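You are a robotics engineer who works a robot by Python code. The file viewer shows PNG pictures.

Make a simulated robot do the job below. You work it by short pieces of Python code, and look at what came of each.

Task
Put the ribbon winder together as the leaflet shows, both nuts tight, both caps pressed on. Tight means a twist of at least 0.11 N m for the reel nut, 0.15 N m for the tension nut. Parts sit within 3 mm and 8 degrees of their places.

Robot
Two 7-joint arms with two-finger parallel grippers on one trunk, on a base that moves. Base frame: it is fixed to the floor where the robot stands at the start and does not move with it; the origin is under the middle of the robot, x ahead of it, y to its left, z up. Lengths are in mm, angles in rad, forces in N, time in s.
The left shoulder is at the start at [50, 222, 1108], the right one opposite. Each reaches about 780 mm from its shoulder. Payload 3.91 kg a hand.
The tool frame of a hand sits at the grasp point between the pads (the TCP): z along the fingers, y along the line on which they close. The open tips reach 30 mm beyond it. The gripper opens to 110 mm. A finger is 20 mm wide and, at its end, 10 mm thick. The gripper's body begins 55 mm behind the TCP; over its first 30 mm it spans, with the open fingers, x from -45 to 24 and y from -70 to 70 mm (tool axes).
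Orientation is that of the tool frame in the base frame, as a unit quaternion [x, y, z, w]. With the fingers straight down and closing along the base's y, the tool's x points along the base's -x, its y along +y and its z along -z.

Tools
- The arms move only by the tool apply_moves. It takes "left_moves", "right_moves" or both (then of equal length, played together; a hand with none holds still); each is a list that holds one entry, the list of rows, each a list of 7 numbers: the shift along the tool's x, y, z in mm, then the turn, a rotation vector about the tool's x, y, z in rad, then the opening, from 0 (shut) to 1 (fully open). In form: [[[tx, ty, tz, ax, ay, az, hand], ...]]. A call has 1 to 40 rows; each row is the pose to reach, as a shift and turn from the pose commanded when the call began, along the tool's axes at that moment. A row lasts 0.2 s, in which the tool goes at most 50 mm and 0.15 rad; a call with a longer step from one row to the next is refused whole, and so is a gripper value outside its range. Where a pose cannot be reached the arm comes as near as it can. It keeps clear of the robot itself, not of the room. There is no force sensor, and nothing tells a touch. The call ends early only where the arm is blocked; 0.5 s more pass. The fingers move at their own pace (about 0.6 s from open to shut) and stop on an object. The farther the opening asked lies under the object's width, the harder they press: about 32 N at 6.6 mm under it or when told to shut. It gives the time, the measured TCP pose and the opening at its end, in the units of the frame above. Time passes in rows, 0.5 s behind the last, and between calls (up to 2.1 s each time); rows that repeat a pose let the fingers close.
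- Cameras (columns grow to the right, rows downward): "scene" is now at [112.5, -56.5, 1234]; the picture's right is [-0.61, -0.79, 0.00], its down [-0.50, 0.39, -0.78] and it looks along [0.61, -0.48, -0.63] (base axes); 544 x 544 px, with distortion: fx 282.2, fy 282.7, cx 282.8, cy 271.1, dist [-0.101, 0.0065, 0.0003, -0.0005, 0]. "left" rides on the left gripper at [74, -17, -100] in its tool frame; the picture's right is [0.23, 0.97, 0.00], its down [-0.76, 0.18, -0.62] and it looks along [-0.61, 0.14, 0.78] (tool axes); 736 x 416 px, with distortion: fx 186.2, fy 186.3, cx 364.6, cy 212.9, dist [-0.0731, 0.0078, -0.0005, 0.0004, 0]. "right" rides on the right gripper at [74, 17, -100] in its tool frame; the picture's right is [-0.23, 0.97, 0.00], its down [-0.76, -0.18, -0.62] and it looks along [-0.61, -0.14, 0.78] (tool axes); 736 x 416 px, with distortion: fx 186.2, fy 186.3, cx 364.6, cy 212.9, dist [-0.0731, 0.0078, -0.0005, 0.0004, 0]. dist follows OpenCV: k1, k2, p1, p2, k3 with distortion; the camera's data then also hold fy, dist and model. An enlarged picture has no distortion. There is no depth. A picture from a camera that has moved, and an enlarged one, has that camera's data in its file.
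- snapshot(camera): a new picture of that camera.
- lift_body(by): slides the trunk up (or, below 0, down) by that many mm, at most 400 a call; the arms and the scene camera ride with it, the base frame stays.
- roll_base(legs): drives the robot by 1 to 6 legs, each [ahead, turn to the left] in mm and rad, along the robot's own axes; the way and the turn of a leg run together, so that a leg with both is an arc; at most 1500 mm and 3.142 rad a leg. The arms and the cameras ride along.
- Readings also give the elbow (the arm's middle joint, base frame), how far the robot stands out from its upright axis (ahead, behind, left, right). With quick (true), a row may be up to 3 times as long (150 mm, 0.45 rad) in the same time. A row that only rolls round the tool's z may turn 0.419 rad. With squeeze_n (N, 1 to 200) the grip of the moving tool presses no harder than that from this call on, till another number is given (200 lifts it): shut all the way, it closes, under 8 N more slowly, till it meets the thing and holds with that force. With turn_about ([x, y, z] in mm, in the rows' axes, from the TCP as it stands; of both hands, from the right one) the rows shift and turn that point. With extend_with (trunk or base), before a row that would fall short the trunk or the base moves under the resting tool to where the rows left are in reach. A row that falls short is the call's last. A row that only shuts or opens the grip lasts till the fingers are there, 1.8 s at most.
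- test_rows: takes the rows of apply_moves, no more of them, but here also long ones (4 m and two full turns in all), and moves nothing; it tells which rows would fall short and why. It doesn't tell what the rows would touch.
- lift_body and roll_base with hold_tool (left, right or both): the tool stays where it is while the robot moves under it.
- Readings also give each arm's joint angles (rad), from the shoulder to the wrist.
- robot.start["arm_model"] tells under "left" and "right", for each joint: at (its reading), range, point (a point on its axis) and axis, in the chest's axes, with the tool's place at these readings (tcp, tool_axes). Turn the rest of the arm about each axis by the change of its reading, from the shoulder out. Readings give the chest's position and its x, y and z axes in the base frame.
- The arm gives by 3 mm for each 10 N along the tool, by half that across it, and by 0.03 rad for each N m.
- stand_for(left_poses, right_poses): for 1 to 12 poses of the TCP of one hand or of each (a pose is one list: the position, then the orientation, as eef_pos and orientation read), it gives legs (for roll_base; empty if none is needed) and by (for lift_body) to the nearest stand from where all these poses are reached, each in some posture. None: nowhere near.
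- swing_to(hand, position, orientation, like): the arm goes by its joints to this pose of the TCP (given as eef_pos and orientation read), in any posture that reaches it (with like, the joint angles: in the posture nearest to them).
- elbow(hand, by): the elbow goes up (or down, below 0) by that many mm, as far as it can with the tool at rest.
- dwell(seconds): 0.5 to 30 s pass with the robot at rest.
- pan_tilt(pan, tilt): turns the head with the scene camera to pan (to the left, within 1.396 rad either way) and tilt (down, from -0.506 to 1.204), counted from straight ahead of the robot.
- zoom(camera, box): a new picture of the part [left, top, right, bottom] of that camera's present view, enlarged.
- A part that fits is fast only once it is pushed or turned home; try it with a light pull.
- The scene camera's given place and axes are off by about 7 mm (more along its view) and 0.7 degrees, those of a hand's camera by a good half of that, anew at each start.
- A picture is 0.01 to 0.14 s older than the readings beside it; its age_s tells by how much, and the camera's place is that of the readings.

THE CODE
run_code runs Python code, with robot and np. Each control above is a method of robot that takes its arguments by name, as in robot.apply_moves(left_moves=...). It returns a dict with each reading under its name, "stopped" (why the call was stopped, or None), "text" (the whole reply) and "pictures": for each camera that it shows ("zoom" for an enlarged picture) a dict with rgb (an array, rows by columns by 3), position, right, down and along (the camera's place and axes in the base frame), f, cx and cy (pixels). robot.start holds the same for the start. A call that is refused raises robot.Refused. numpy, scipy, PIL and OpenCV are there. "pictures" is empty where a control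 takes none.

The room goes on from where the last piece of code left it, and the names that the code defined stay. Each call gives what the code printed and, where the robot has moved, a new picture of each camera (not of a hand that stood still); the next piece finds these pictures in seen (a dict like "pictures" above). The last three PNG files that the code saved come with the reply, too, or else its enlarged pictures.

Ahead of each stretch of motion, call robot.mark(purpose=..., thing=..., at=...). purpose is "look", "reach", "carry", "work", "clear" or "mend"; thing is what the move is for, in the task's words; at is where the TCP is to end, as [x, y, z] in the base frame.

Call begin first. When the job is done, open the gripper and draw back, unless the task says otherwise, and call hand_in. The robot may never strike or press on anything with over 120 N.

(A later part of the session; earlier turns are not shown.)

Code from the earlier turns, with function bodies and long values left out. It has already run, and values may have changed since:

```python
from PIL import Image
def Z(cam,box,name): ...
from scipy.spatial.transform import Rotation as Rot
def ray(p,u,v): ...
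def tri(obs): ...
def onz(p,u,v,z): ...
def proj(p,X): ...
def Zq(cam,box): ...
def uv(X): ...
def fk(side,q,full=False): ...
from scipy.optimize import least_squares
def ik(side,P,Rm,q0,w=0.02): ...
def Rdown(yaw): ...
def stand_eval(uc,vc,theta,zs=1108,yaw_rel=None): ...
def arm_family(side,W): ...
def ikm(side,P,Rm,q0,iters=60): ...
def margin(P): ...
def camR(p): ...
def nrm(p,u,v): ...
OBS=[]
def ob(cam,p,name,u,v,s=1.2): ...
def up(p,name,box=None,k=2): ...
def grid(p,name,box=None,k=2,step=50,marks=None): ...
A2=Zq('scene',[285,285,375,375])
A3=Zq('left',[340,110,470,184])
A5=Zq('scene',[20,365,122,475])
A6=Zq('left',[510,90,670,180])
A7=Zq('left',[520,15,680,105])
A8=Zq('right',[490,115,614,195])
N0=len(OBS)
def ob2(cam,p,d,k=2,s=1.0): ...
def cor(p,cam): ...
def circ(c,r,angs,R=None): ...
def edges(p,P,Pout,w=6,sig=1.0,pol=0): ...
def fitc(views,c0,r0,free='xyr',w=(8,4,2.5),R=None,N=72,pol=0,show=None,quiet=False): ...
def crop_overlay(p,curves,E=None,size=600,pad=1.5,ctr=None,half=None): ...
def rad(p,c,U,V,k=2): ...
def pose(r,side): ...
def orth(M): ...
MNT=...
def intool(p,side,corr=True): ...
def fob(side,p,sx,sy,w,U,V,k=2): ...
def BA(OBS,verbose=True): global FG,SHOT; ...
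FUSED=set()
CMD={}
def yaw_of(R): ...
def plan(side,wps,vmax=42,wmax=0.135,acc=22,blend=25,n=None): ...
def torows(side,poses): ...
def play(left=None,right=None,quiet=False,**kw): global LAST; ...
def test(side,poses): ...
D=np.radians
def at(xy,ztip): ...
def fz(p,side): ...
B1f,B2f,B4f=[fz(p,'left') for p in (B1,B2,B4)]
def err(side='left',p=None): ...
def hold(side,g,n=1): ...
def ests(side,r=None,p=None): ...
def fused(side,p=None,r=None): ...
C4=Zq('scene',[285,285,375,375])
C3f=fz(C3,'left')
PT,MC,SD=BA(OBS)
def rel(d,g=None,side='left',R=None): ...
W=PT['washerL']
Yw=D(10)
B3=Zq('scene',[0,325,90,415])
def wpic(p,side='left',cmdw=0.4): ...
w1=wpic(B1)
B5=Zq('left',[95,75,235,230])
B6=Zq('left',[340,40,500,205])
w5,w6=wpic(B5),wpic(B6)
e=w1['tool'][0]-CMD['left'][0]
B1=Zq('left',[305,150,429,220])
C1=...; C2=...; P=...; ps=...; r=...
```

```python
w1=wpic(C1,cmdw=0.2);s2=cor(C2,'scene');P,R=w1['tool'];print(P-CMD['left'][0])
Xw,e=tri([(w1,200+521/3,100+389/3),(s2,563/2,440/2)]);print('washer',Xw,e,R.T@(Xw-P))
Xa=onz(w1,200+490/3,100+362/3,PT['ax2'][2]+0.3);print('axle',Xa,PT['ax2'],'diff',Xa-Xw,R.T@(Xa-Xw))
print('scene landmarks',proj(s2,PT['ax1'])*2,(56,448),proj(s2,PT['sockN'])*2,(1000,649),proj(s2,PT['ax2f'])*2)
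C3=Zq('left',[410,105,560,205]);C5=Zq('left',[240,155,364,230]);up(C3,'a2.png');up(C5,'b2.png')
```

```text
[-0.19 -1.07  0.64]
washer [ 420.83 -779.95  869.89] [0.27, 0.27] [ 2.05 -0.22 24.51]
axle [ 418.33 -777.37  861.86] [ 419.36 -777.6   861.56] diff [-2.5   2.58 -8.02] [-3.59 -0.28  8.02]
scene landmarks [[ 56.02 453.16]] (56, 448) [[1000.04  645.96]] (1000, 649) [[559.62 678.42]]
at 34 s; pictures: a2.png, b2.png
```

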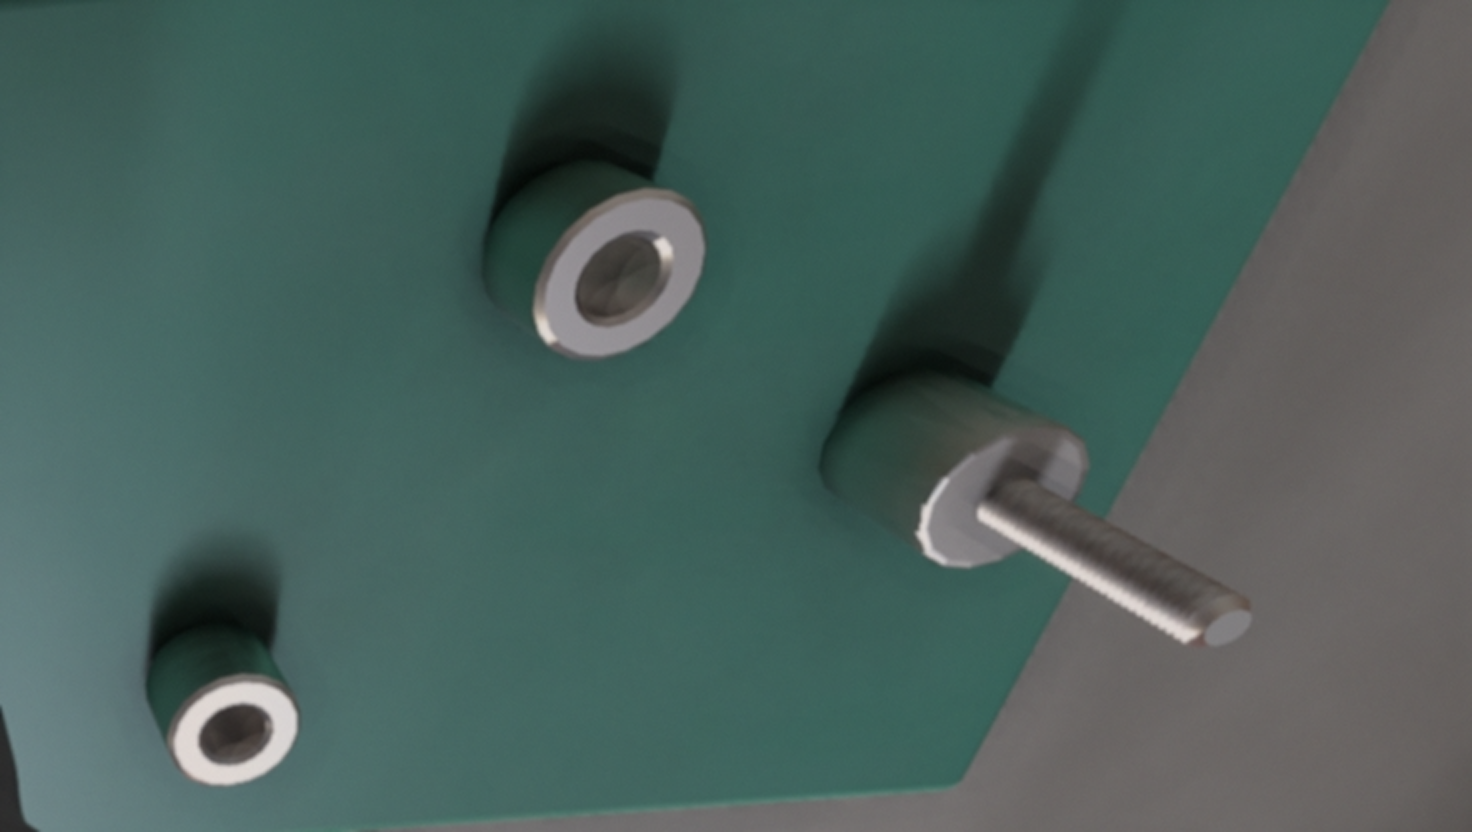

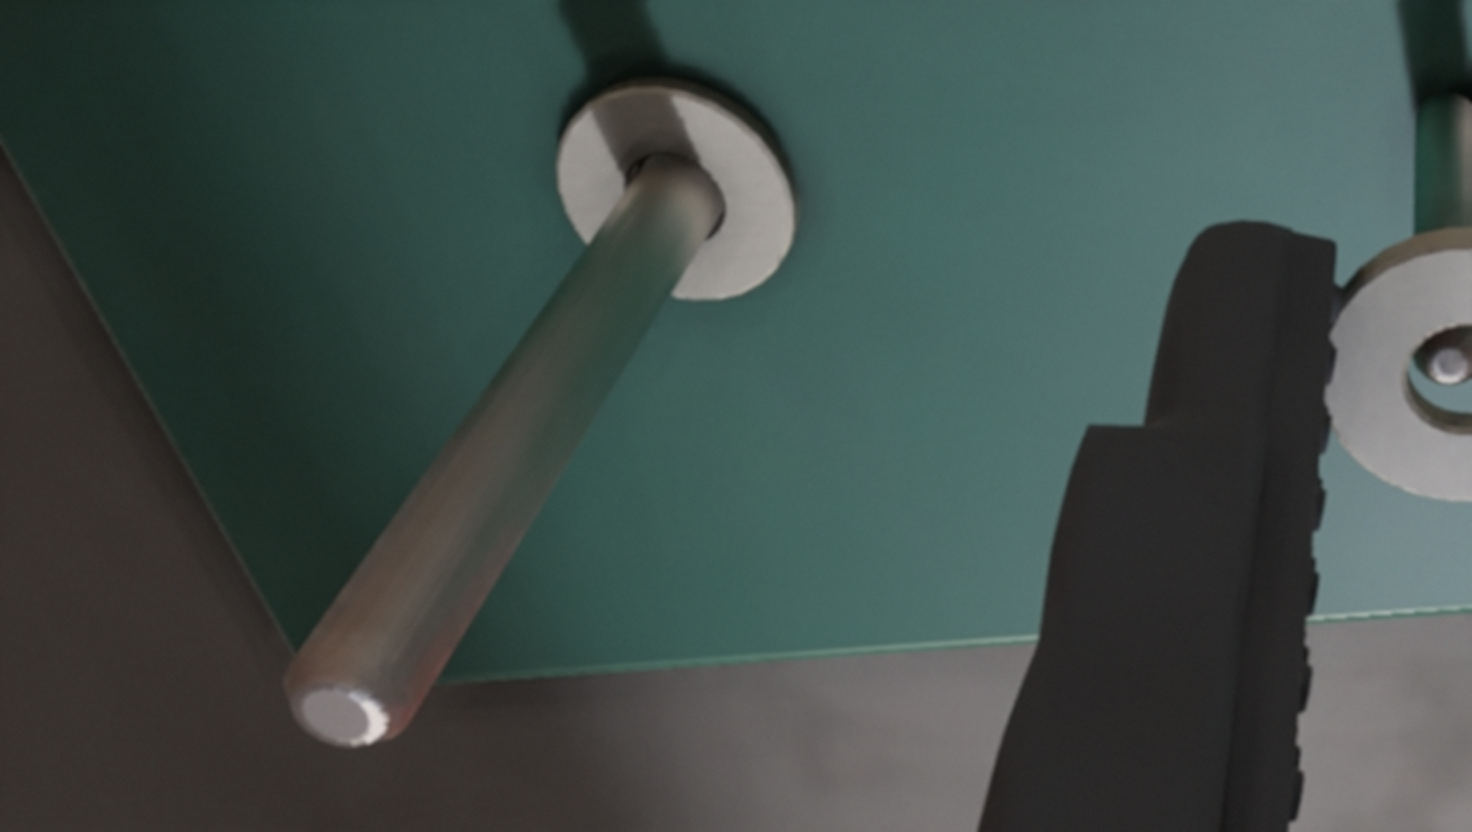

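```python
w3,w5=wpic(C3,cmdw=.2),wpic(C5,cmdw=.2)
ob2('left',w3['raw'],dict(sockF=(624,279),sockN=(236,734),stud=(1228,627),studf=(1004,500)));ob2('left',w5['raw'],dict(ax1=(336,713),ax2=(1448,363)))
ob2('scene',C2,dict(ax1=(56,448),sockN=(1000,649),sockF=(1046,344)))
for i in range(N0):
    o=OBS[i];OBS[i]=o[:5]+(o[5]*1.6,)
PT,MC,SD=BA(OBS)
for k in ['ax1','ax1f','ax2','ax2f','sockN','sockF','stud','studf','spindle','drum']: print(k,PT[k],uv(PT[k]),SD[k])
d=np.array([-2.3,2.35,0])
r=play(plan('left',[rel(d+[0,0,-2.5]),rel(d+[0,0,-47])],vmax=22,acc=6,blend=1))
C1=Zq('left',[305,150,429,220]);up(C1,'a2.png')
```

```text
rms 0.47 [(68, 'scene', 'ax1f', array([-0.2, -2.7])), (95, 'scene', 'drum', array([-2.7,  0.1]))] finger [ 9.67  1.08 26.78] fres 4.9 shot rms [0.58 0.4  0.41 0.17 0.31 0.34]
scene [-3.41  5.08 -5.22] [ 0.28 -0.4  -0.48] sd [0.77 1.44 1.06] [0.09 0.07 0.05]
left [-1.49 -0.9  -2.59] [-0.16 -0.26 -0.01] sd [0.17 0.94 1.19] [0.08 0.06 0.05]
right [5.58 0.81 2.93] [-0.24 -0.16  0.21] sd [0.25 0.95 1.18] [0.11 0.08 0.05]
ax1 [ 448.76 -710.43  896.41] [ 694.75 -472.67] [0.42 0.37 1.54]
ax1f [ 449.47 -710.55  819.14] [ 695.45 -472.5 ] [0.57 0.44 1.62]
ax2 [ 419.11 -777.45  862.22] [ 694.27 -545.95] [0.43 0.4  1.56]
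ax2f [ 419.51 -777.66  819.35] [ 694.72 -545.98] [0.57 0.5  1.63]
sockN [ 368.86 -822.55  834.4 ] [ 666.16 -607.35] [0.44 0.45 1.58]
sockF [ 405.94 -877.12  834.54] [ 721.93 -642.61] [0.46 0.5  1.6 ]
stud [ 359.96 -911.66  870.17] [ 693.52 -692.62] [0.48 0.56 1.58]
studf [ 360.09 -911.72  838.31] [ 693.67 -692.62] [0.49 0.57 1.61]
spindle [ 540.13 -468.61  882.06] [ 682.16 -214.47] [0.5  0.38 1.58]
drum [ 624.91 -406.14  875.77] [ 735.01 -123.38] [0.48 0.38 1.56]
left t 35.9 rows 6 pos [ 417.3 -776.   846.7] err [ 0.24 -0.75 -0.05] rot err [-0.0037, 0.0014, 0.0047] w 20.5 q [1.494, 0.552, -1.693, 1.658, 1.489, -1.414, -1.74] elbow [551.5, -526.0, 1083.9] chest [79.3, -447.7, 1108.1]
at 36 s; pictures: scene, left, a2.png
```

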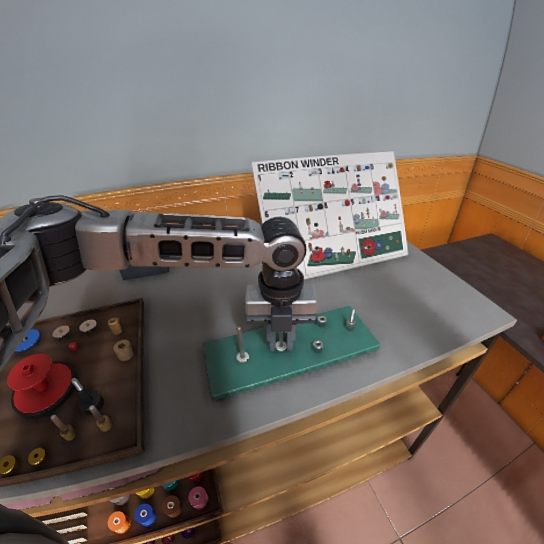

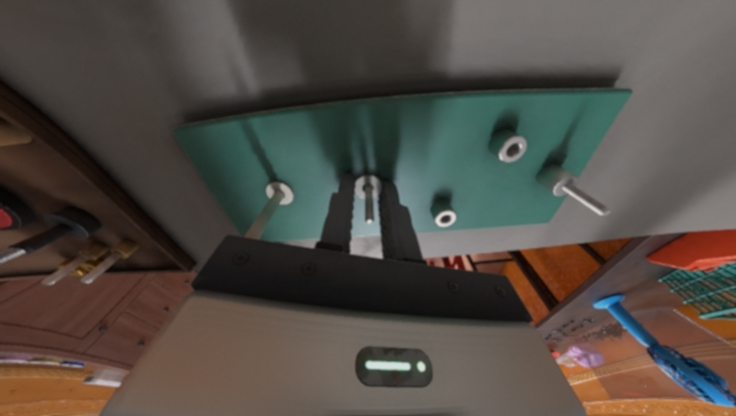

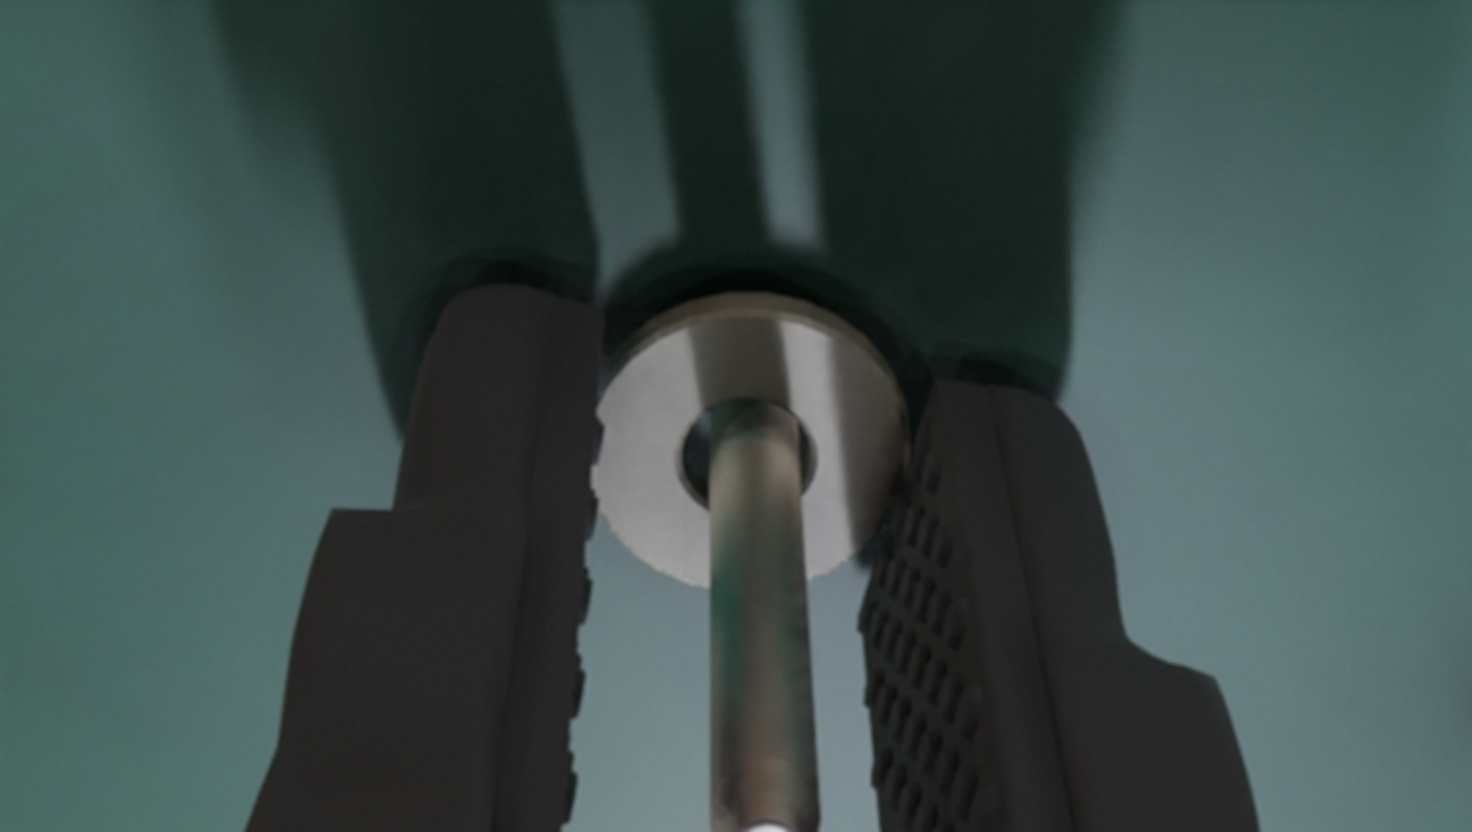

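```python
cA5,cB3,cA6,cA7,cB4=cor(A5,'scene'),cor(B3,'scene'),cor(A6,'left'),cor(A7,'left'),cor(B4f,'left')
FLOOR=811.0
sp=PT['spindle'];dr=PT['drum']
print('wheel top');c,rw=fitc([(cA5,[(-100,-20),(60,150)]),(cA7,[(-90,90)])],[sp[0],sp[1],825],18,'xyzr',w=(10,5,3),show='a2.png')
print('flange');c,rf=fitc([(cB3,[(100,260)]),(cB4,[(100,260)]),(cA6,[(100,260)])],[dr[0],dr[1],866],37,'xyzr',w=(12,6,3),show='b2.png')
print('tyre top');c,rt=fitc([(cB3,[(-110,-80),(80,130)]),(cA5,[(-110,-80),(100,130)]),(cA6,[(-110,-85),(85,110)])],[dr[0],dr[1],820],55,'xyzr',w=(12,6,3),show='c2.png')
```

```text
wheel top
fit [ 541.17 -468.83  825.09] r 18.12 medres 0.24 n 73
flange
fit [ 625.02 -406.54  866.57] r 35.81 medres 0.23 n 99
tyre top
fit [ 616.14 -409.09  829.68] r 53.67 medres 0.16 n 38
at 36 s; pictures: a2.png, b2.png, c2.png
```

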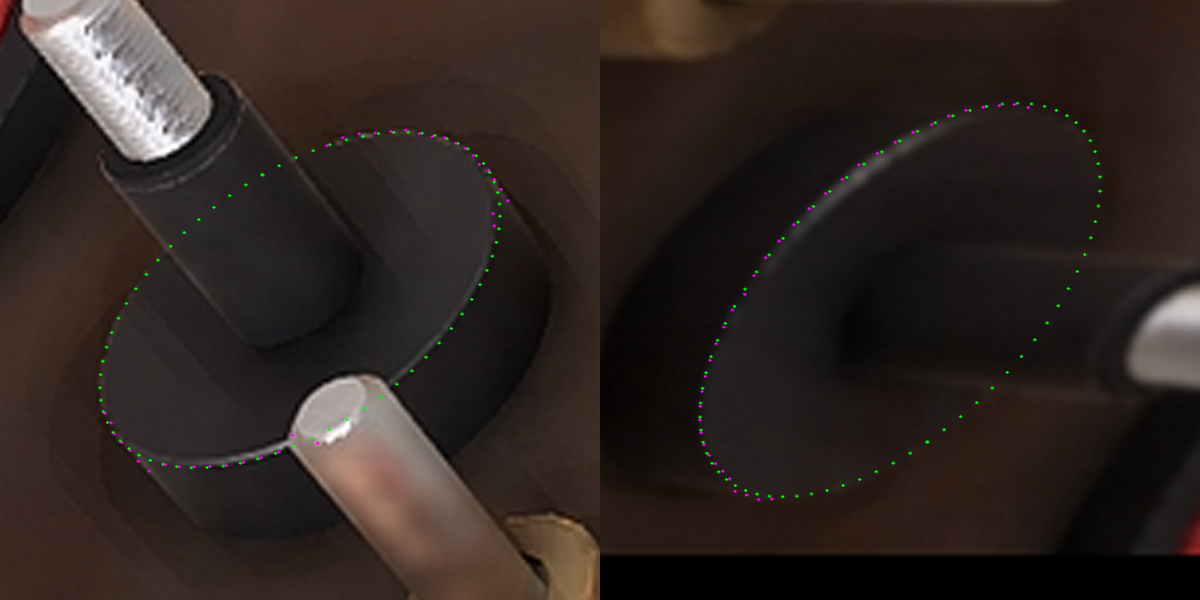

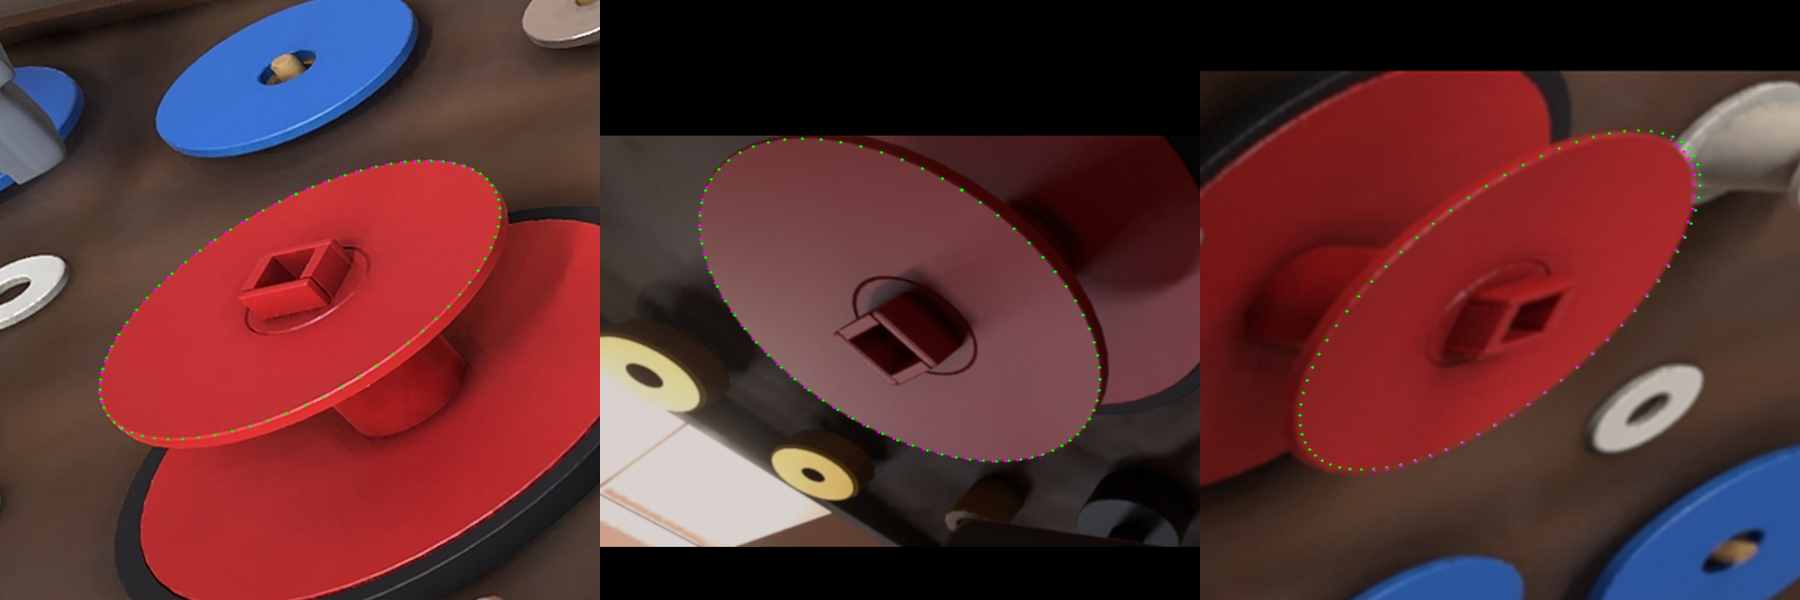

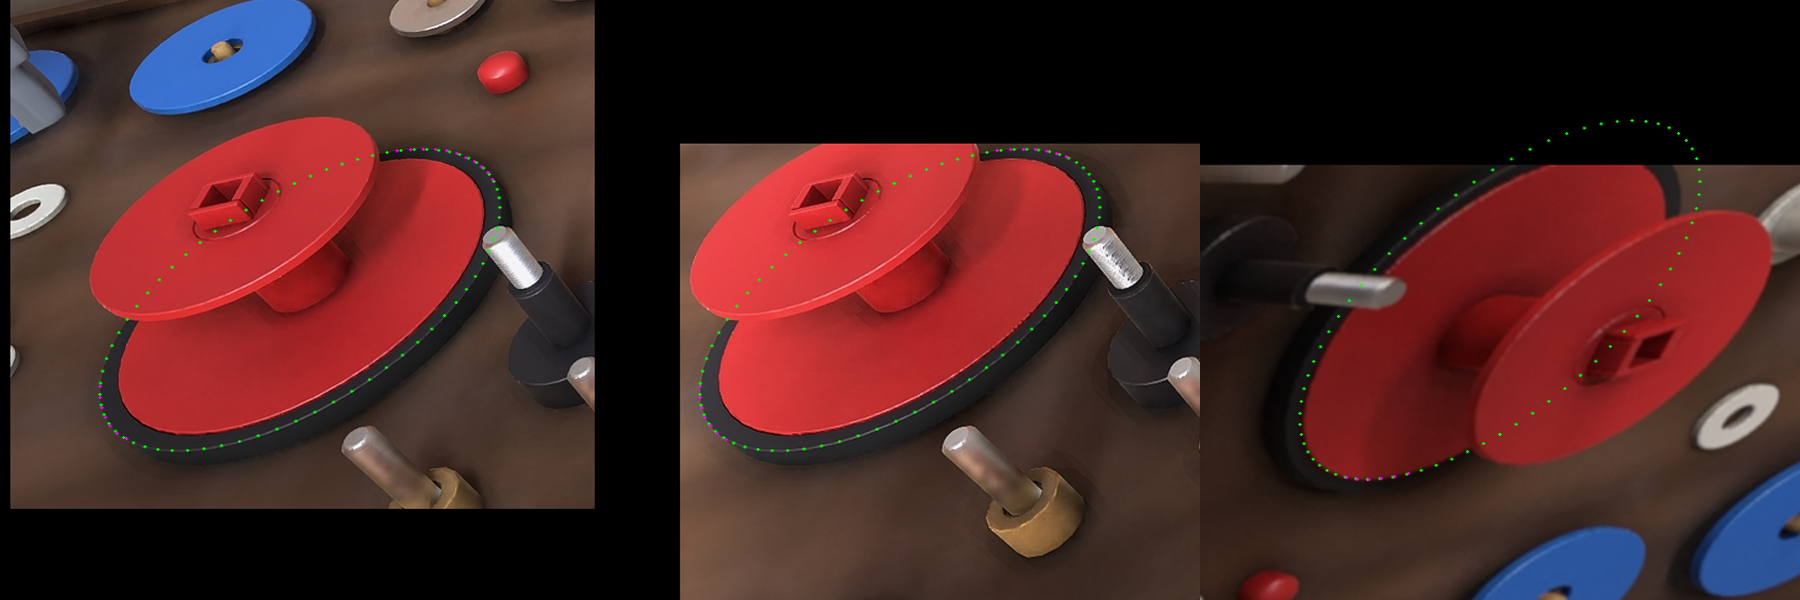

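```python
V={}
def setpose(p,P,R):
    q={k:v for k,v in p.items() if k!='_g'};q['position']=np.array(P,float);q['right'],q['down'],q['along']=np.array(R).T;return q
def look(cams=('left','scene')):
    for c in cams:
        p=robot.snapshot(camera=c)['pictures'][c]
        V[c]=cor(p,c) if c=='scene' else wpic(p,c,cmdw=.15)
        if c=='scene': V[c]['raw']=p
def zat(cam,X,scale=1.0):
    v=V[cam];u=proj(v,X)[0];H,W=v['rgb'].shape[:2];w,h=W/6*scale,H/6*scale
    l=float(np.clip(u[0]-w/2,0,W-w));t=float(np.clip(u[1]-h/2,0,H-h))
    p=robot.zoom(camera=cam,box=[round(l),round(t),round(l+w),round(t+h)])['pictures']['zoom']
    q=setpose(p,v['position'],camR(v));q['cam']=cam;return q
def toolpose(side='left'):
    v=V[side];t,Rm=MNT[side];m=MC[side];Rc=camR(v)@Rot.from_rotvec(m[3:]).as_matrix().T
    R=Rc@Rm.T;return v['position']-Rc@m[:3]-R@t,R
LM={}
def refine(cam,names,show=None,quiet=False):
    v=V[cam];obs=[];ims=[]
    for n in names:
        c0,r0,arcs=LM[n];p=zat(cam,c0,1.0 if r0<15 else 2.2)
        c,_=fitc([(p,arcs)],c0,r0,'xy',w=(12,6,3),quiet=True)
        d=camR(v).T@(c-v['position']);obs.append((n,c0,d[:2]/d[2],np.linalg.norm(d),c))
        if show: ims.append(crop_overlay(p,[circ(c,r0,np.linspace(0,6.283,49))],size=300))
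    R0=camR(v);P0=v['position']
    def f(x):
        R=R0@Rot.from_rotvec(x[3:]*.001).as_matrix();out=[]
        for n,c0,a,dist,_ in obs:
            d=R.T@(c0-P0-x[:3]);out.append((d[:2]/d[2]-a)*dist/0.12)
        return np.r_[np.ravel(out),x[:3]/0.8,x[3:]]
    s=least_squares(f,np.zeros(6),loss='soft_l1',f_scale=2)
    v2=setpose(v,P0+s.x[:3],R0@Rot.from_rotvec(s.x[3:]*.001).as_matrix());V[cam]=v2
    if not quiet: print(cam,'shift',s.x[:3],'mrad',s.x[3:],'res',(s.fun[:2*len(obs)]*.12).round(2))
    if show: Image.fromarray(np.hstack(ims)).save(show)
    return obs
# landmark circles from the views so far
vs=[cor(A2,'scene'),cor(C4,'scene'),cor(A3,'left'),cor(A8,'right'),cor(C3f,'left'),cor(w3['raw'],'left')]
for n in ('sockN','sockF'):
    c,r_=fitc([(p,[(105,255)]) for p in vs[-2:]+vs[:2]],PT[n]-[0,0,.6],9,'xyzr',w=(10,5,3),show='a2.png' if n=='sockN' else 'b2.png')
    LM[n]=(c,r_,[(100,260)])
robot.mark(purpose='clear',thing='white washer on the short axle',at=at(PT['ax2'],915).tolist())
r=play(hold('left',0.29),quiet=True)
robot.mark(purpose='reach',thing='black spindle',at=at(PT['spindle'],835).tolist())
P=CMD['left'][0];W=PT['spindle'];Yw=D(-10)
ps=plan('left',[(at(P,925),CMD['left'][1],.29),(at(W,925),Rdown(Yw),.27),(at(W,872),Rdown(Yw),.27)],blend=25)
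test('left',ps)
```

```text
fit [ 368.32 -822.64  834.72] r 8.38 medres 0.47 n 124
fit [ 405.49 -877.38  834.5 ] r 8.52 medres 0.54 n 124
14 every row is in reach
at 37 s; pictures: scene, left
```

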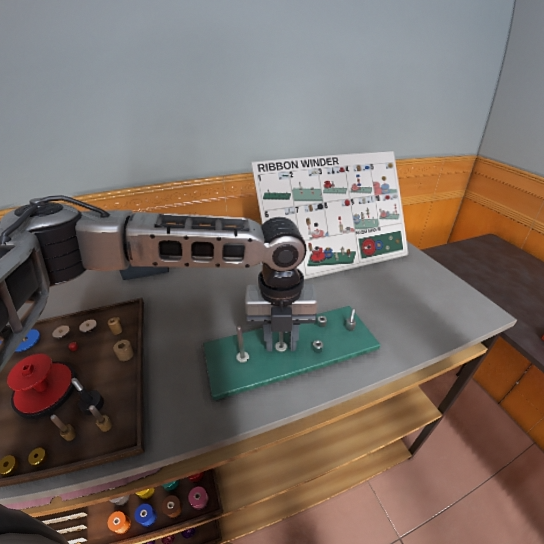

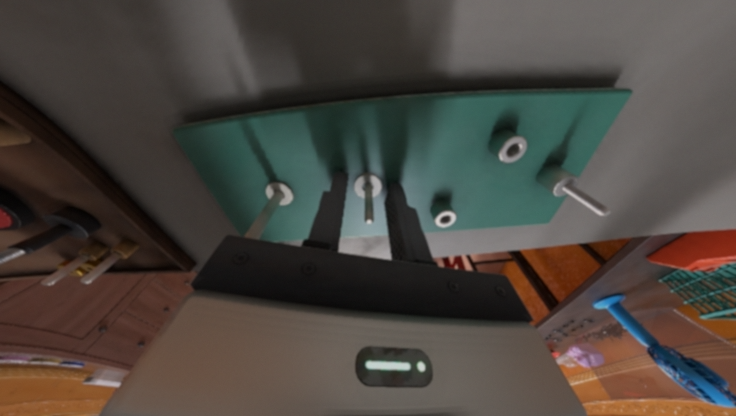

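```python
look()
for n in ('sockN','sockF'): LM[n]=(PT[n]-[0,0,.8],9.0,[(100,260)])
ims=[]
for n in ('sockN','sockF'):
    for cam in ('left','scene'):
        p=zat(cam,PT[n]);a=np.linspace(0,6.283,49)
        ims.append(crop_overlay(p,[circ(PT[n]-[0,0,.8],9,a),circ(PT[n],8.2,a),circ(PT[n],4.4,a)],size=450))
Image.fromarray(np.hstack(ims)).save('a2.png')
r=play(ps)
look()
sp=PT['spindle'];a,b=zat('left',sp-[0,0,35],1.5),zat('scene',sp-[0,0,35])
up(a,'b2.png');up(b,'c2.png')
```

```text
left t 39.9 rows 14 pos [ 539.7 -468.3  899. ] err [-0.43  0.31  0.25] rot err [0.0038, -0.0023, -0.0017] w 29.8 q [1.571, 1.785, -1.635, 2.351, 1.524, -1.527, -1.737] elbow [521.6, -183.9, 1100.6] chest [79.8, -448.6, 1104.0]
at 40 s; pictures: scene, left, a2.png, b2.png, c2.png
```

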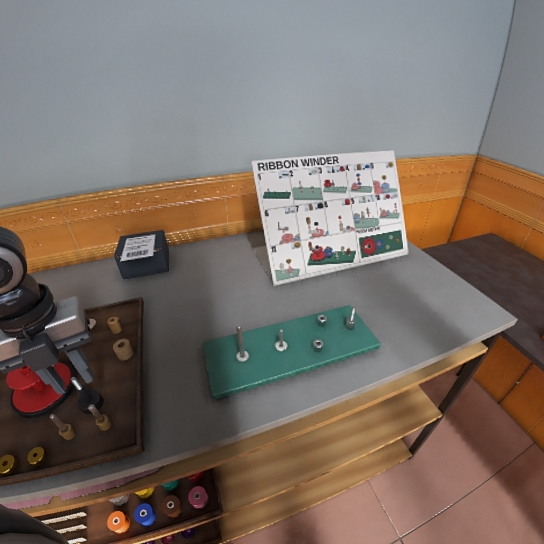

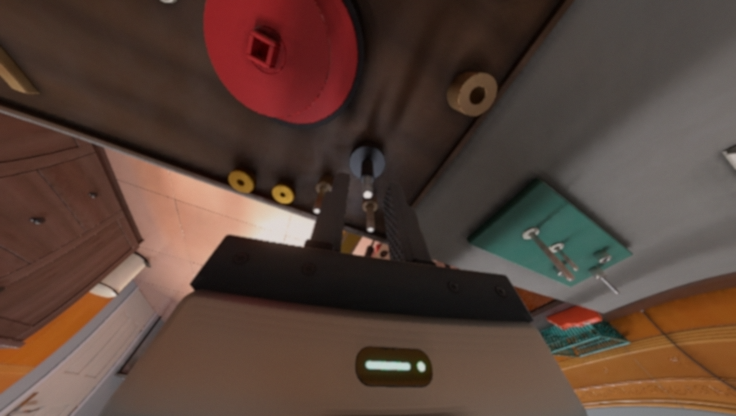

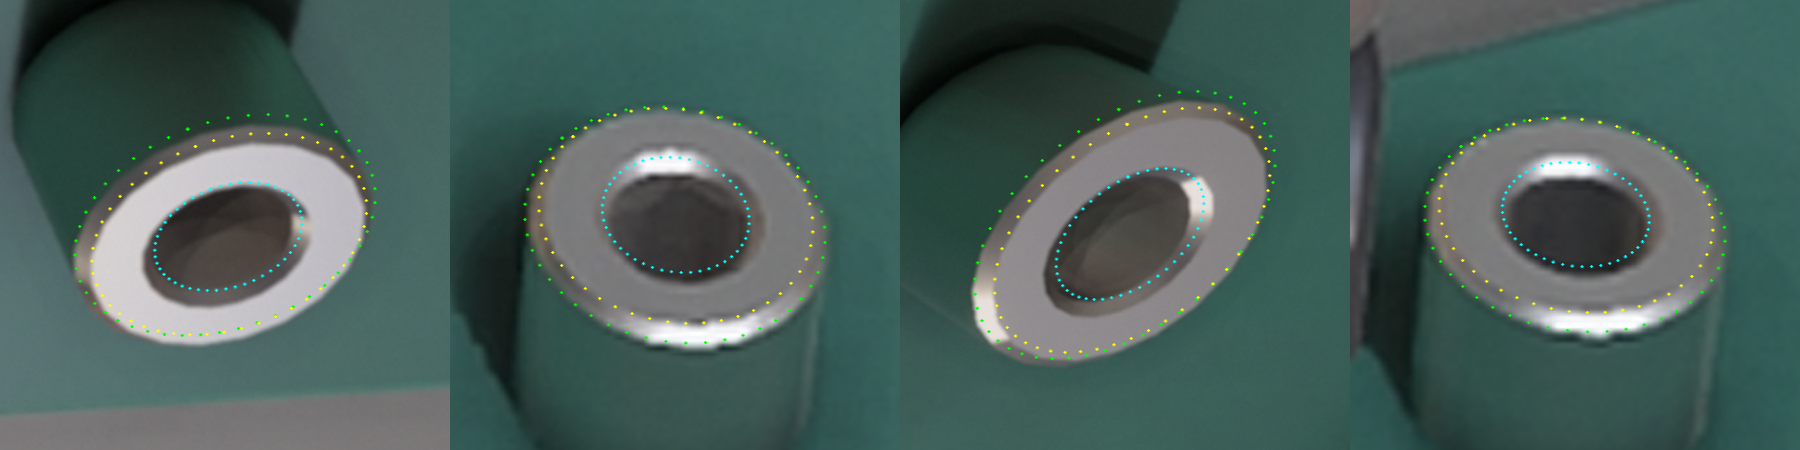

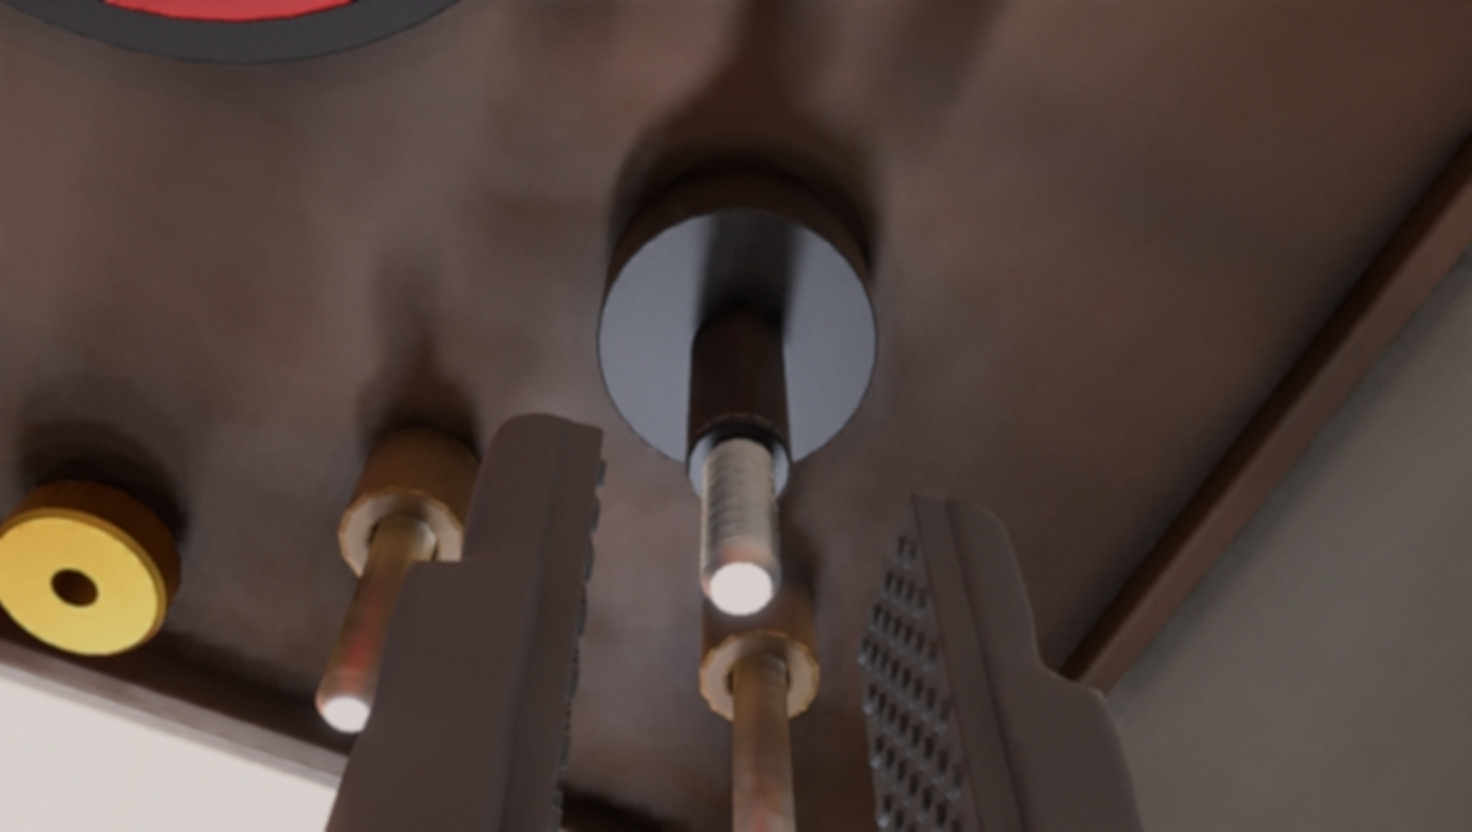

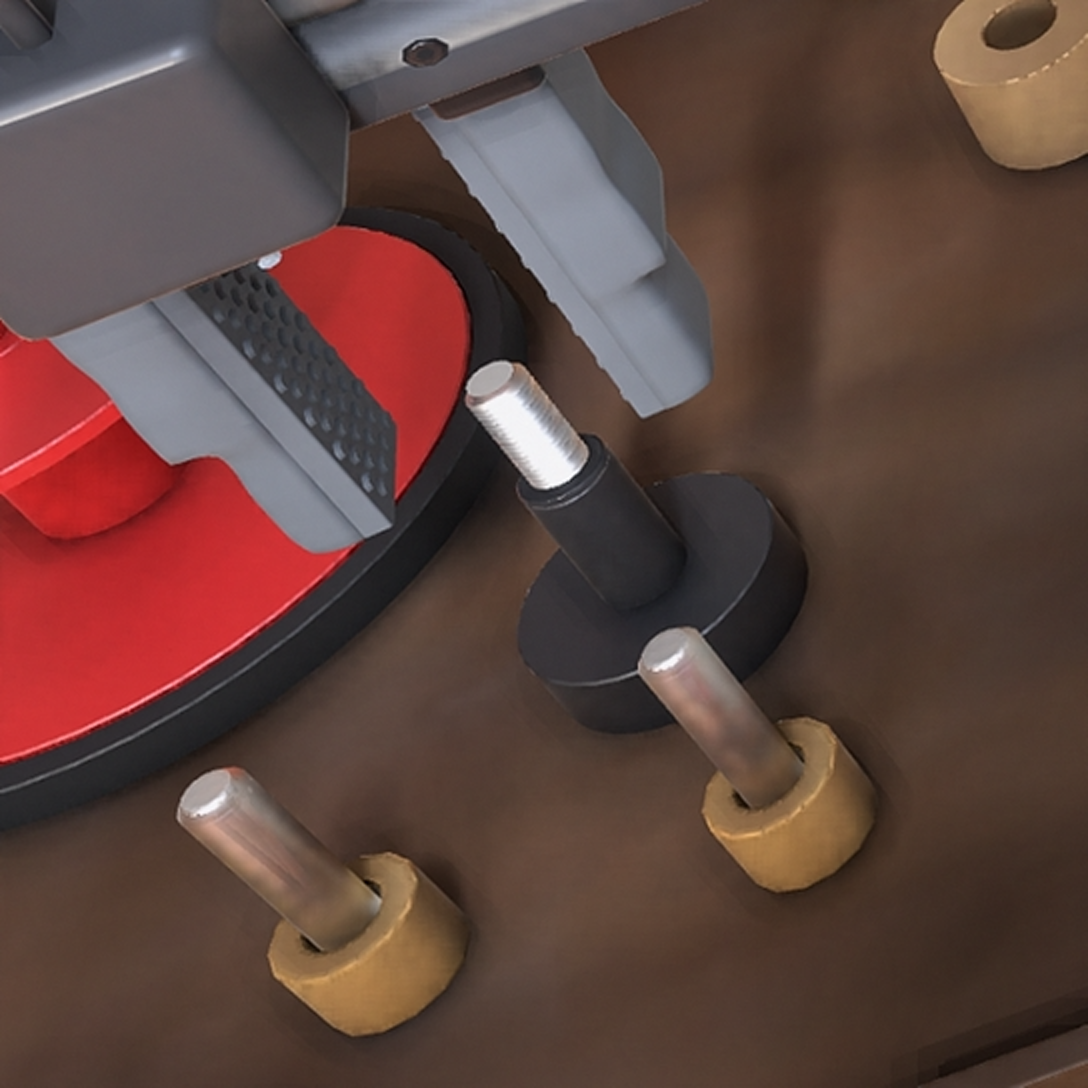

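```python
for n in ('sockN','sockF'): LM[n]=(PT[n].copy(),8.3,[(100,260)])
def obz(cam,p,d,k=2,s=1.0):
    raw=V[cam]['raw'];ob2(cam,setpose(p,raw['position'],camR(raw)),d,k,s)
obz('left',a,dict(spindle=(741,588),pin1=(347,714),nutB=(74,587)));obz('scene',b,dict(spindle=(490,378),pin1=(207,793),pin2=(665,650)))
Xt,e=tri([(a,741/2,588/2),(b,490/2,378/2)]);print('top',Xt,e)
cw,rw=fitc([(a,[(-150,150)]),(b,[(-100,-20),(100,150),(-150,-100)])],[Xt[0],Xt[1],825],18,'xyzr',w=(8,5,3))
cs,rs=fitc([(a,[(50,130),(-130,-50)]),(b,[(-110,110)])],[Xt[0],Xt[1],860],6,'xyzr',w=(8,5,3),show='a2.png')
P,R=toolpose();print('tool',P,P-CMD['left'][0],'wheel in tool',R.T@(cw-P))
Dm=zat('left',PT['drum'],1.0);Co=zat('left',PT['core'],1.0);up(Dm,'b2.png');up(Co,'c2.png');VD=dict(V)
```

```text
top [ 540.69 -468.68  881.88] [0.11, 0.11]
fit [ 540.54 -468.49  825.9 ] r 17.67 medres 0.26 n 96
fit [ 541.32 -468.45  859.37] r 5.41 medres 0.33 n 70
tool [ 539.6  -468.44  898.61] [-0.53  0.17 -0.14] wheel in tool [ 0.83  0.1  72.71]
at 40 s; pictures: a2.png, b2.png, c2.png
```

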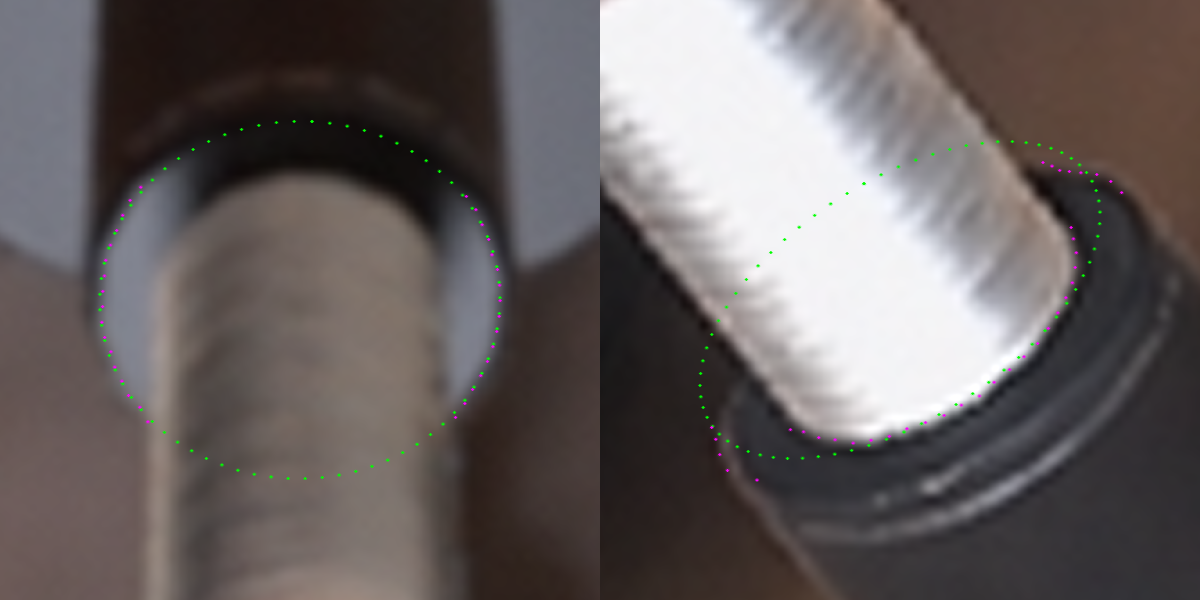

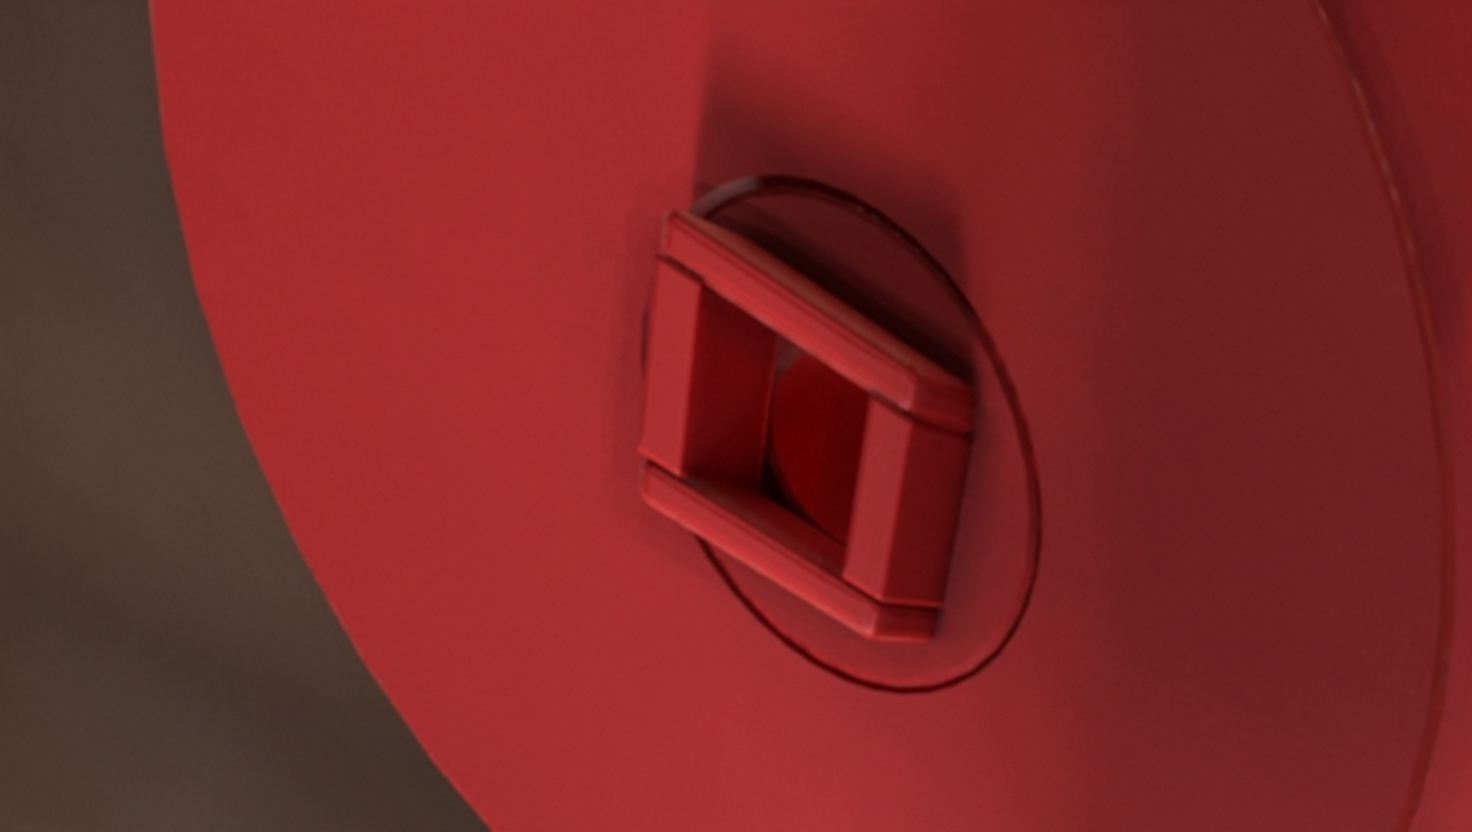

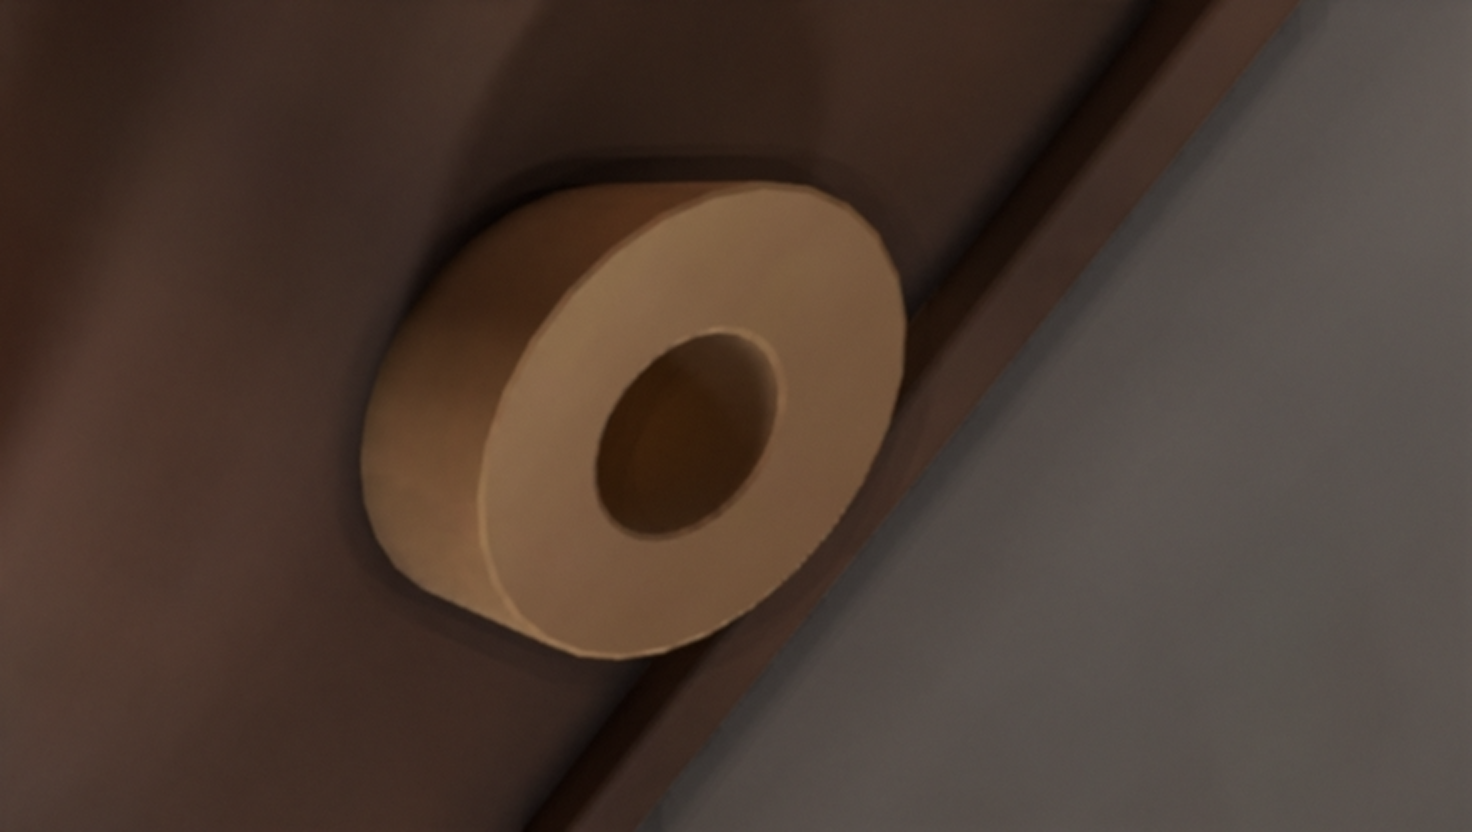

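```python
obz('left',Dm,dict(drum=(776,429)));obz('left',Co,dict(core=(689,433)))
cs=[onz(Dm,U/2,V_/2,875.6) for U,V_ in [(665,212),(915,372),(876,638),(642,497)]]
print([np.round(np.degrees(np.arctan2(*(cs[(i+1)%4]-cs[i])[1::-1])),1) for i in range(4)],[np.linalg.norm(cs[(i+1)%4]-cs[i]).round(2) for i in range(4)],np.mean(cs,0))
print('base axis',np.degrees(np.arctan2(*(PT['stud']-PT['ax1'])[1::-1])))
d=np.r_[(cw-P)[:2],-40]
r=play(plan('left',[rel(d,0.2)],acc=12))
r=play(hold('left',0.0),squeeze_n=30)
if r['left_width']>8:
    robot.mark(purpose='carry',thing='black spindle onto the short axle',at=at(PT['ax2'],843).tolist())
    P=CMD['left'][0];Yb=D(-42)
    ps=plan('left',[(at(P,945),CMD['left'][1],0),(at(PT['ax2'],945),Rdown(Yb),0),(at(PT['ax2'],862.2+21.2+6),Rdown(Yb),0)],blend=25)
    r=play(ps)
    look();refine('left',['sockN','sockF'],show='c2.png');refine('scene',['sockN','sockF'])
    a,b=zat('left',PT['ax2']+[0,0,30],1.3),zat('scene',PT['ax2'])
    up(a,'a2.png');up(b,'b2.png')
```

```text
[np.float64(-115.4), np.float64(154.7), np.float64(64.0), np.float64(-25.7)] [np.float64(12.74), np.float64(12.78), np.float64(12.83), np.float64(12.65)] [ 625.51 -406.24  875.6 ]
base axis -113.81086892069615
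left t 41.1 rows 4 pos [ 540.3 -471.2  859.4] err [-0.78 -2.54  0.65] rot err [0.0058, -0.0025, -0.0017] w 21.7 q [1.485, 1.752, -1.721, 2.325, 1.419, -1.395, -1.717] elbow [530.6, -189.8, 1106.3] chest [79.9, -448.7, 1104.0]
left t 41.6 rows 1 pos [ 540.2 -471.1  859.5] err [-0.88 -2.44  0.75] rot err [0.0058, -0.0025, -0.0017] w 11.2 q [1.485, 1.752, -1.719, 2.327, 1.419, -1.395, -1.717] elbow [530.6, -189.8, 1106.3] chest [79.8, -448.6, 1104.0]
left t 44.8 rows 14 pos [ 418.1 -777.   918. ] err [-1.01  0.45  1.85] rot err [0.0019, -0.0007, 0.0029] w 11.2 q [1.581, 0.562, -1.59, 1.677, 1.581, -1.559, -1.742] elbow [553.3, -523.6, 1112.3] chest [79.8, -448.9, 1109.3]
left shift [-0.27 -0.05  0.23] mrad [ 0.04 -0.05  0.29] res [-0.05 -0.03  0.04  0.03]
scene shift [-0.   -0.02  0.05] mrad [ 0.06 -0.13 -0.12] res [ 0.04  0.01 -0.04 -0.01]
at 45 s; pictures: scene, left, c2.png, a2.png, b2.png
```

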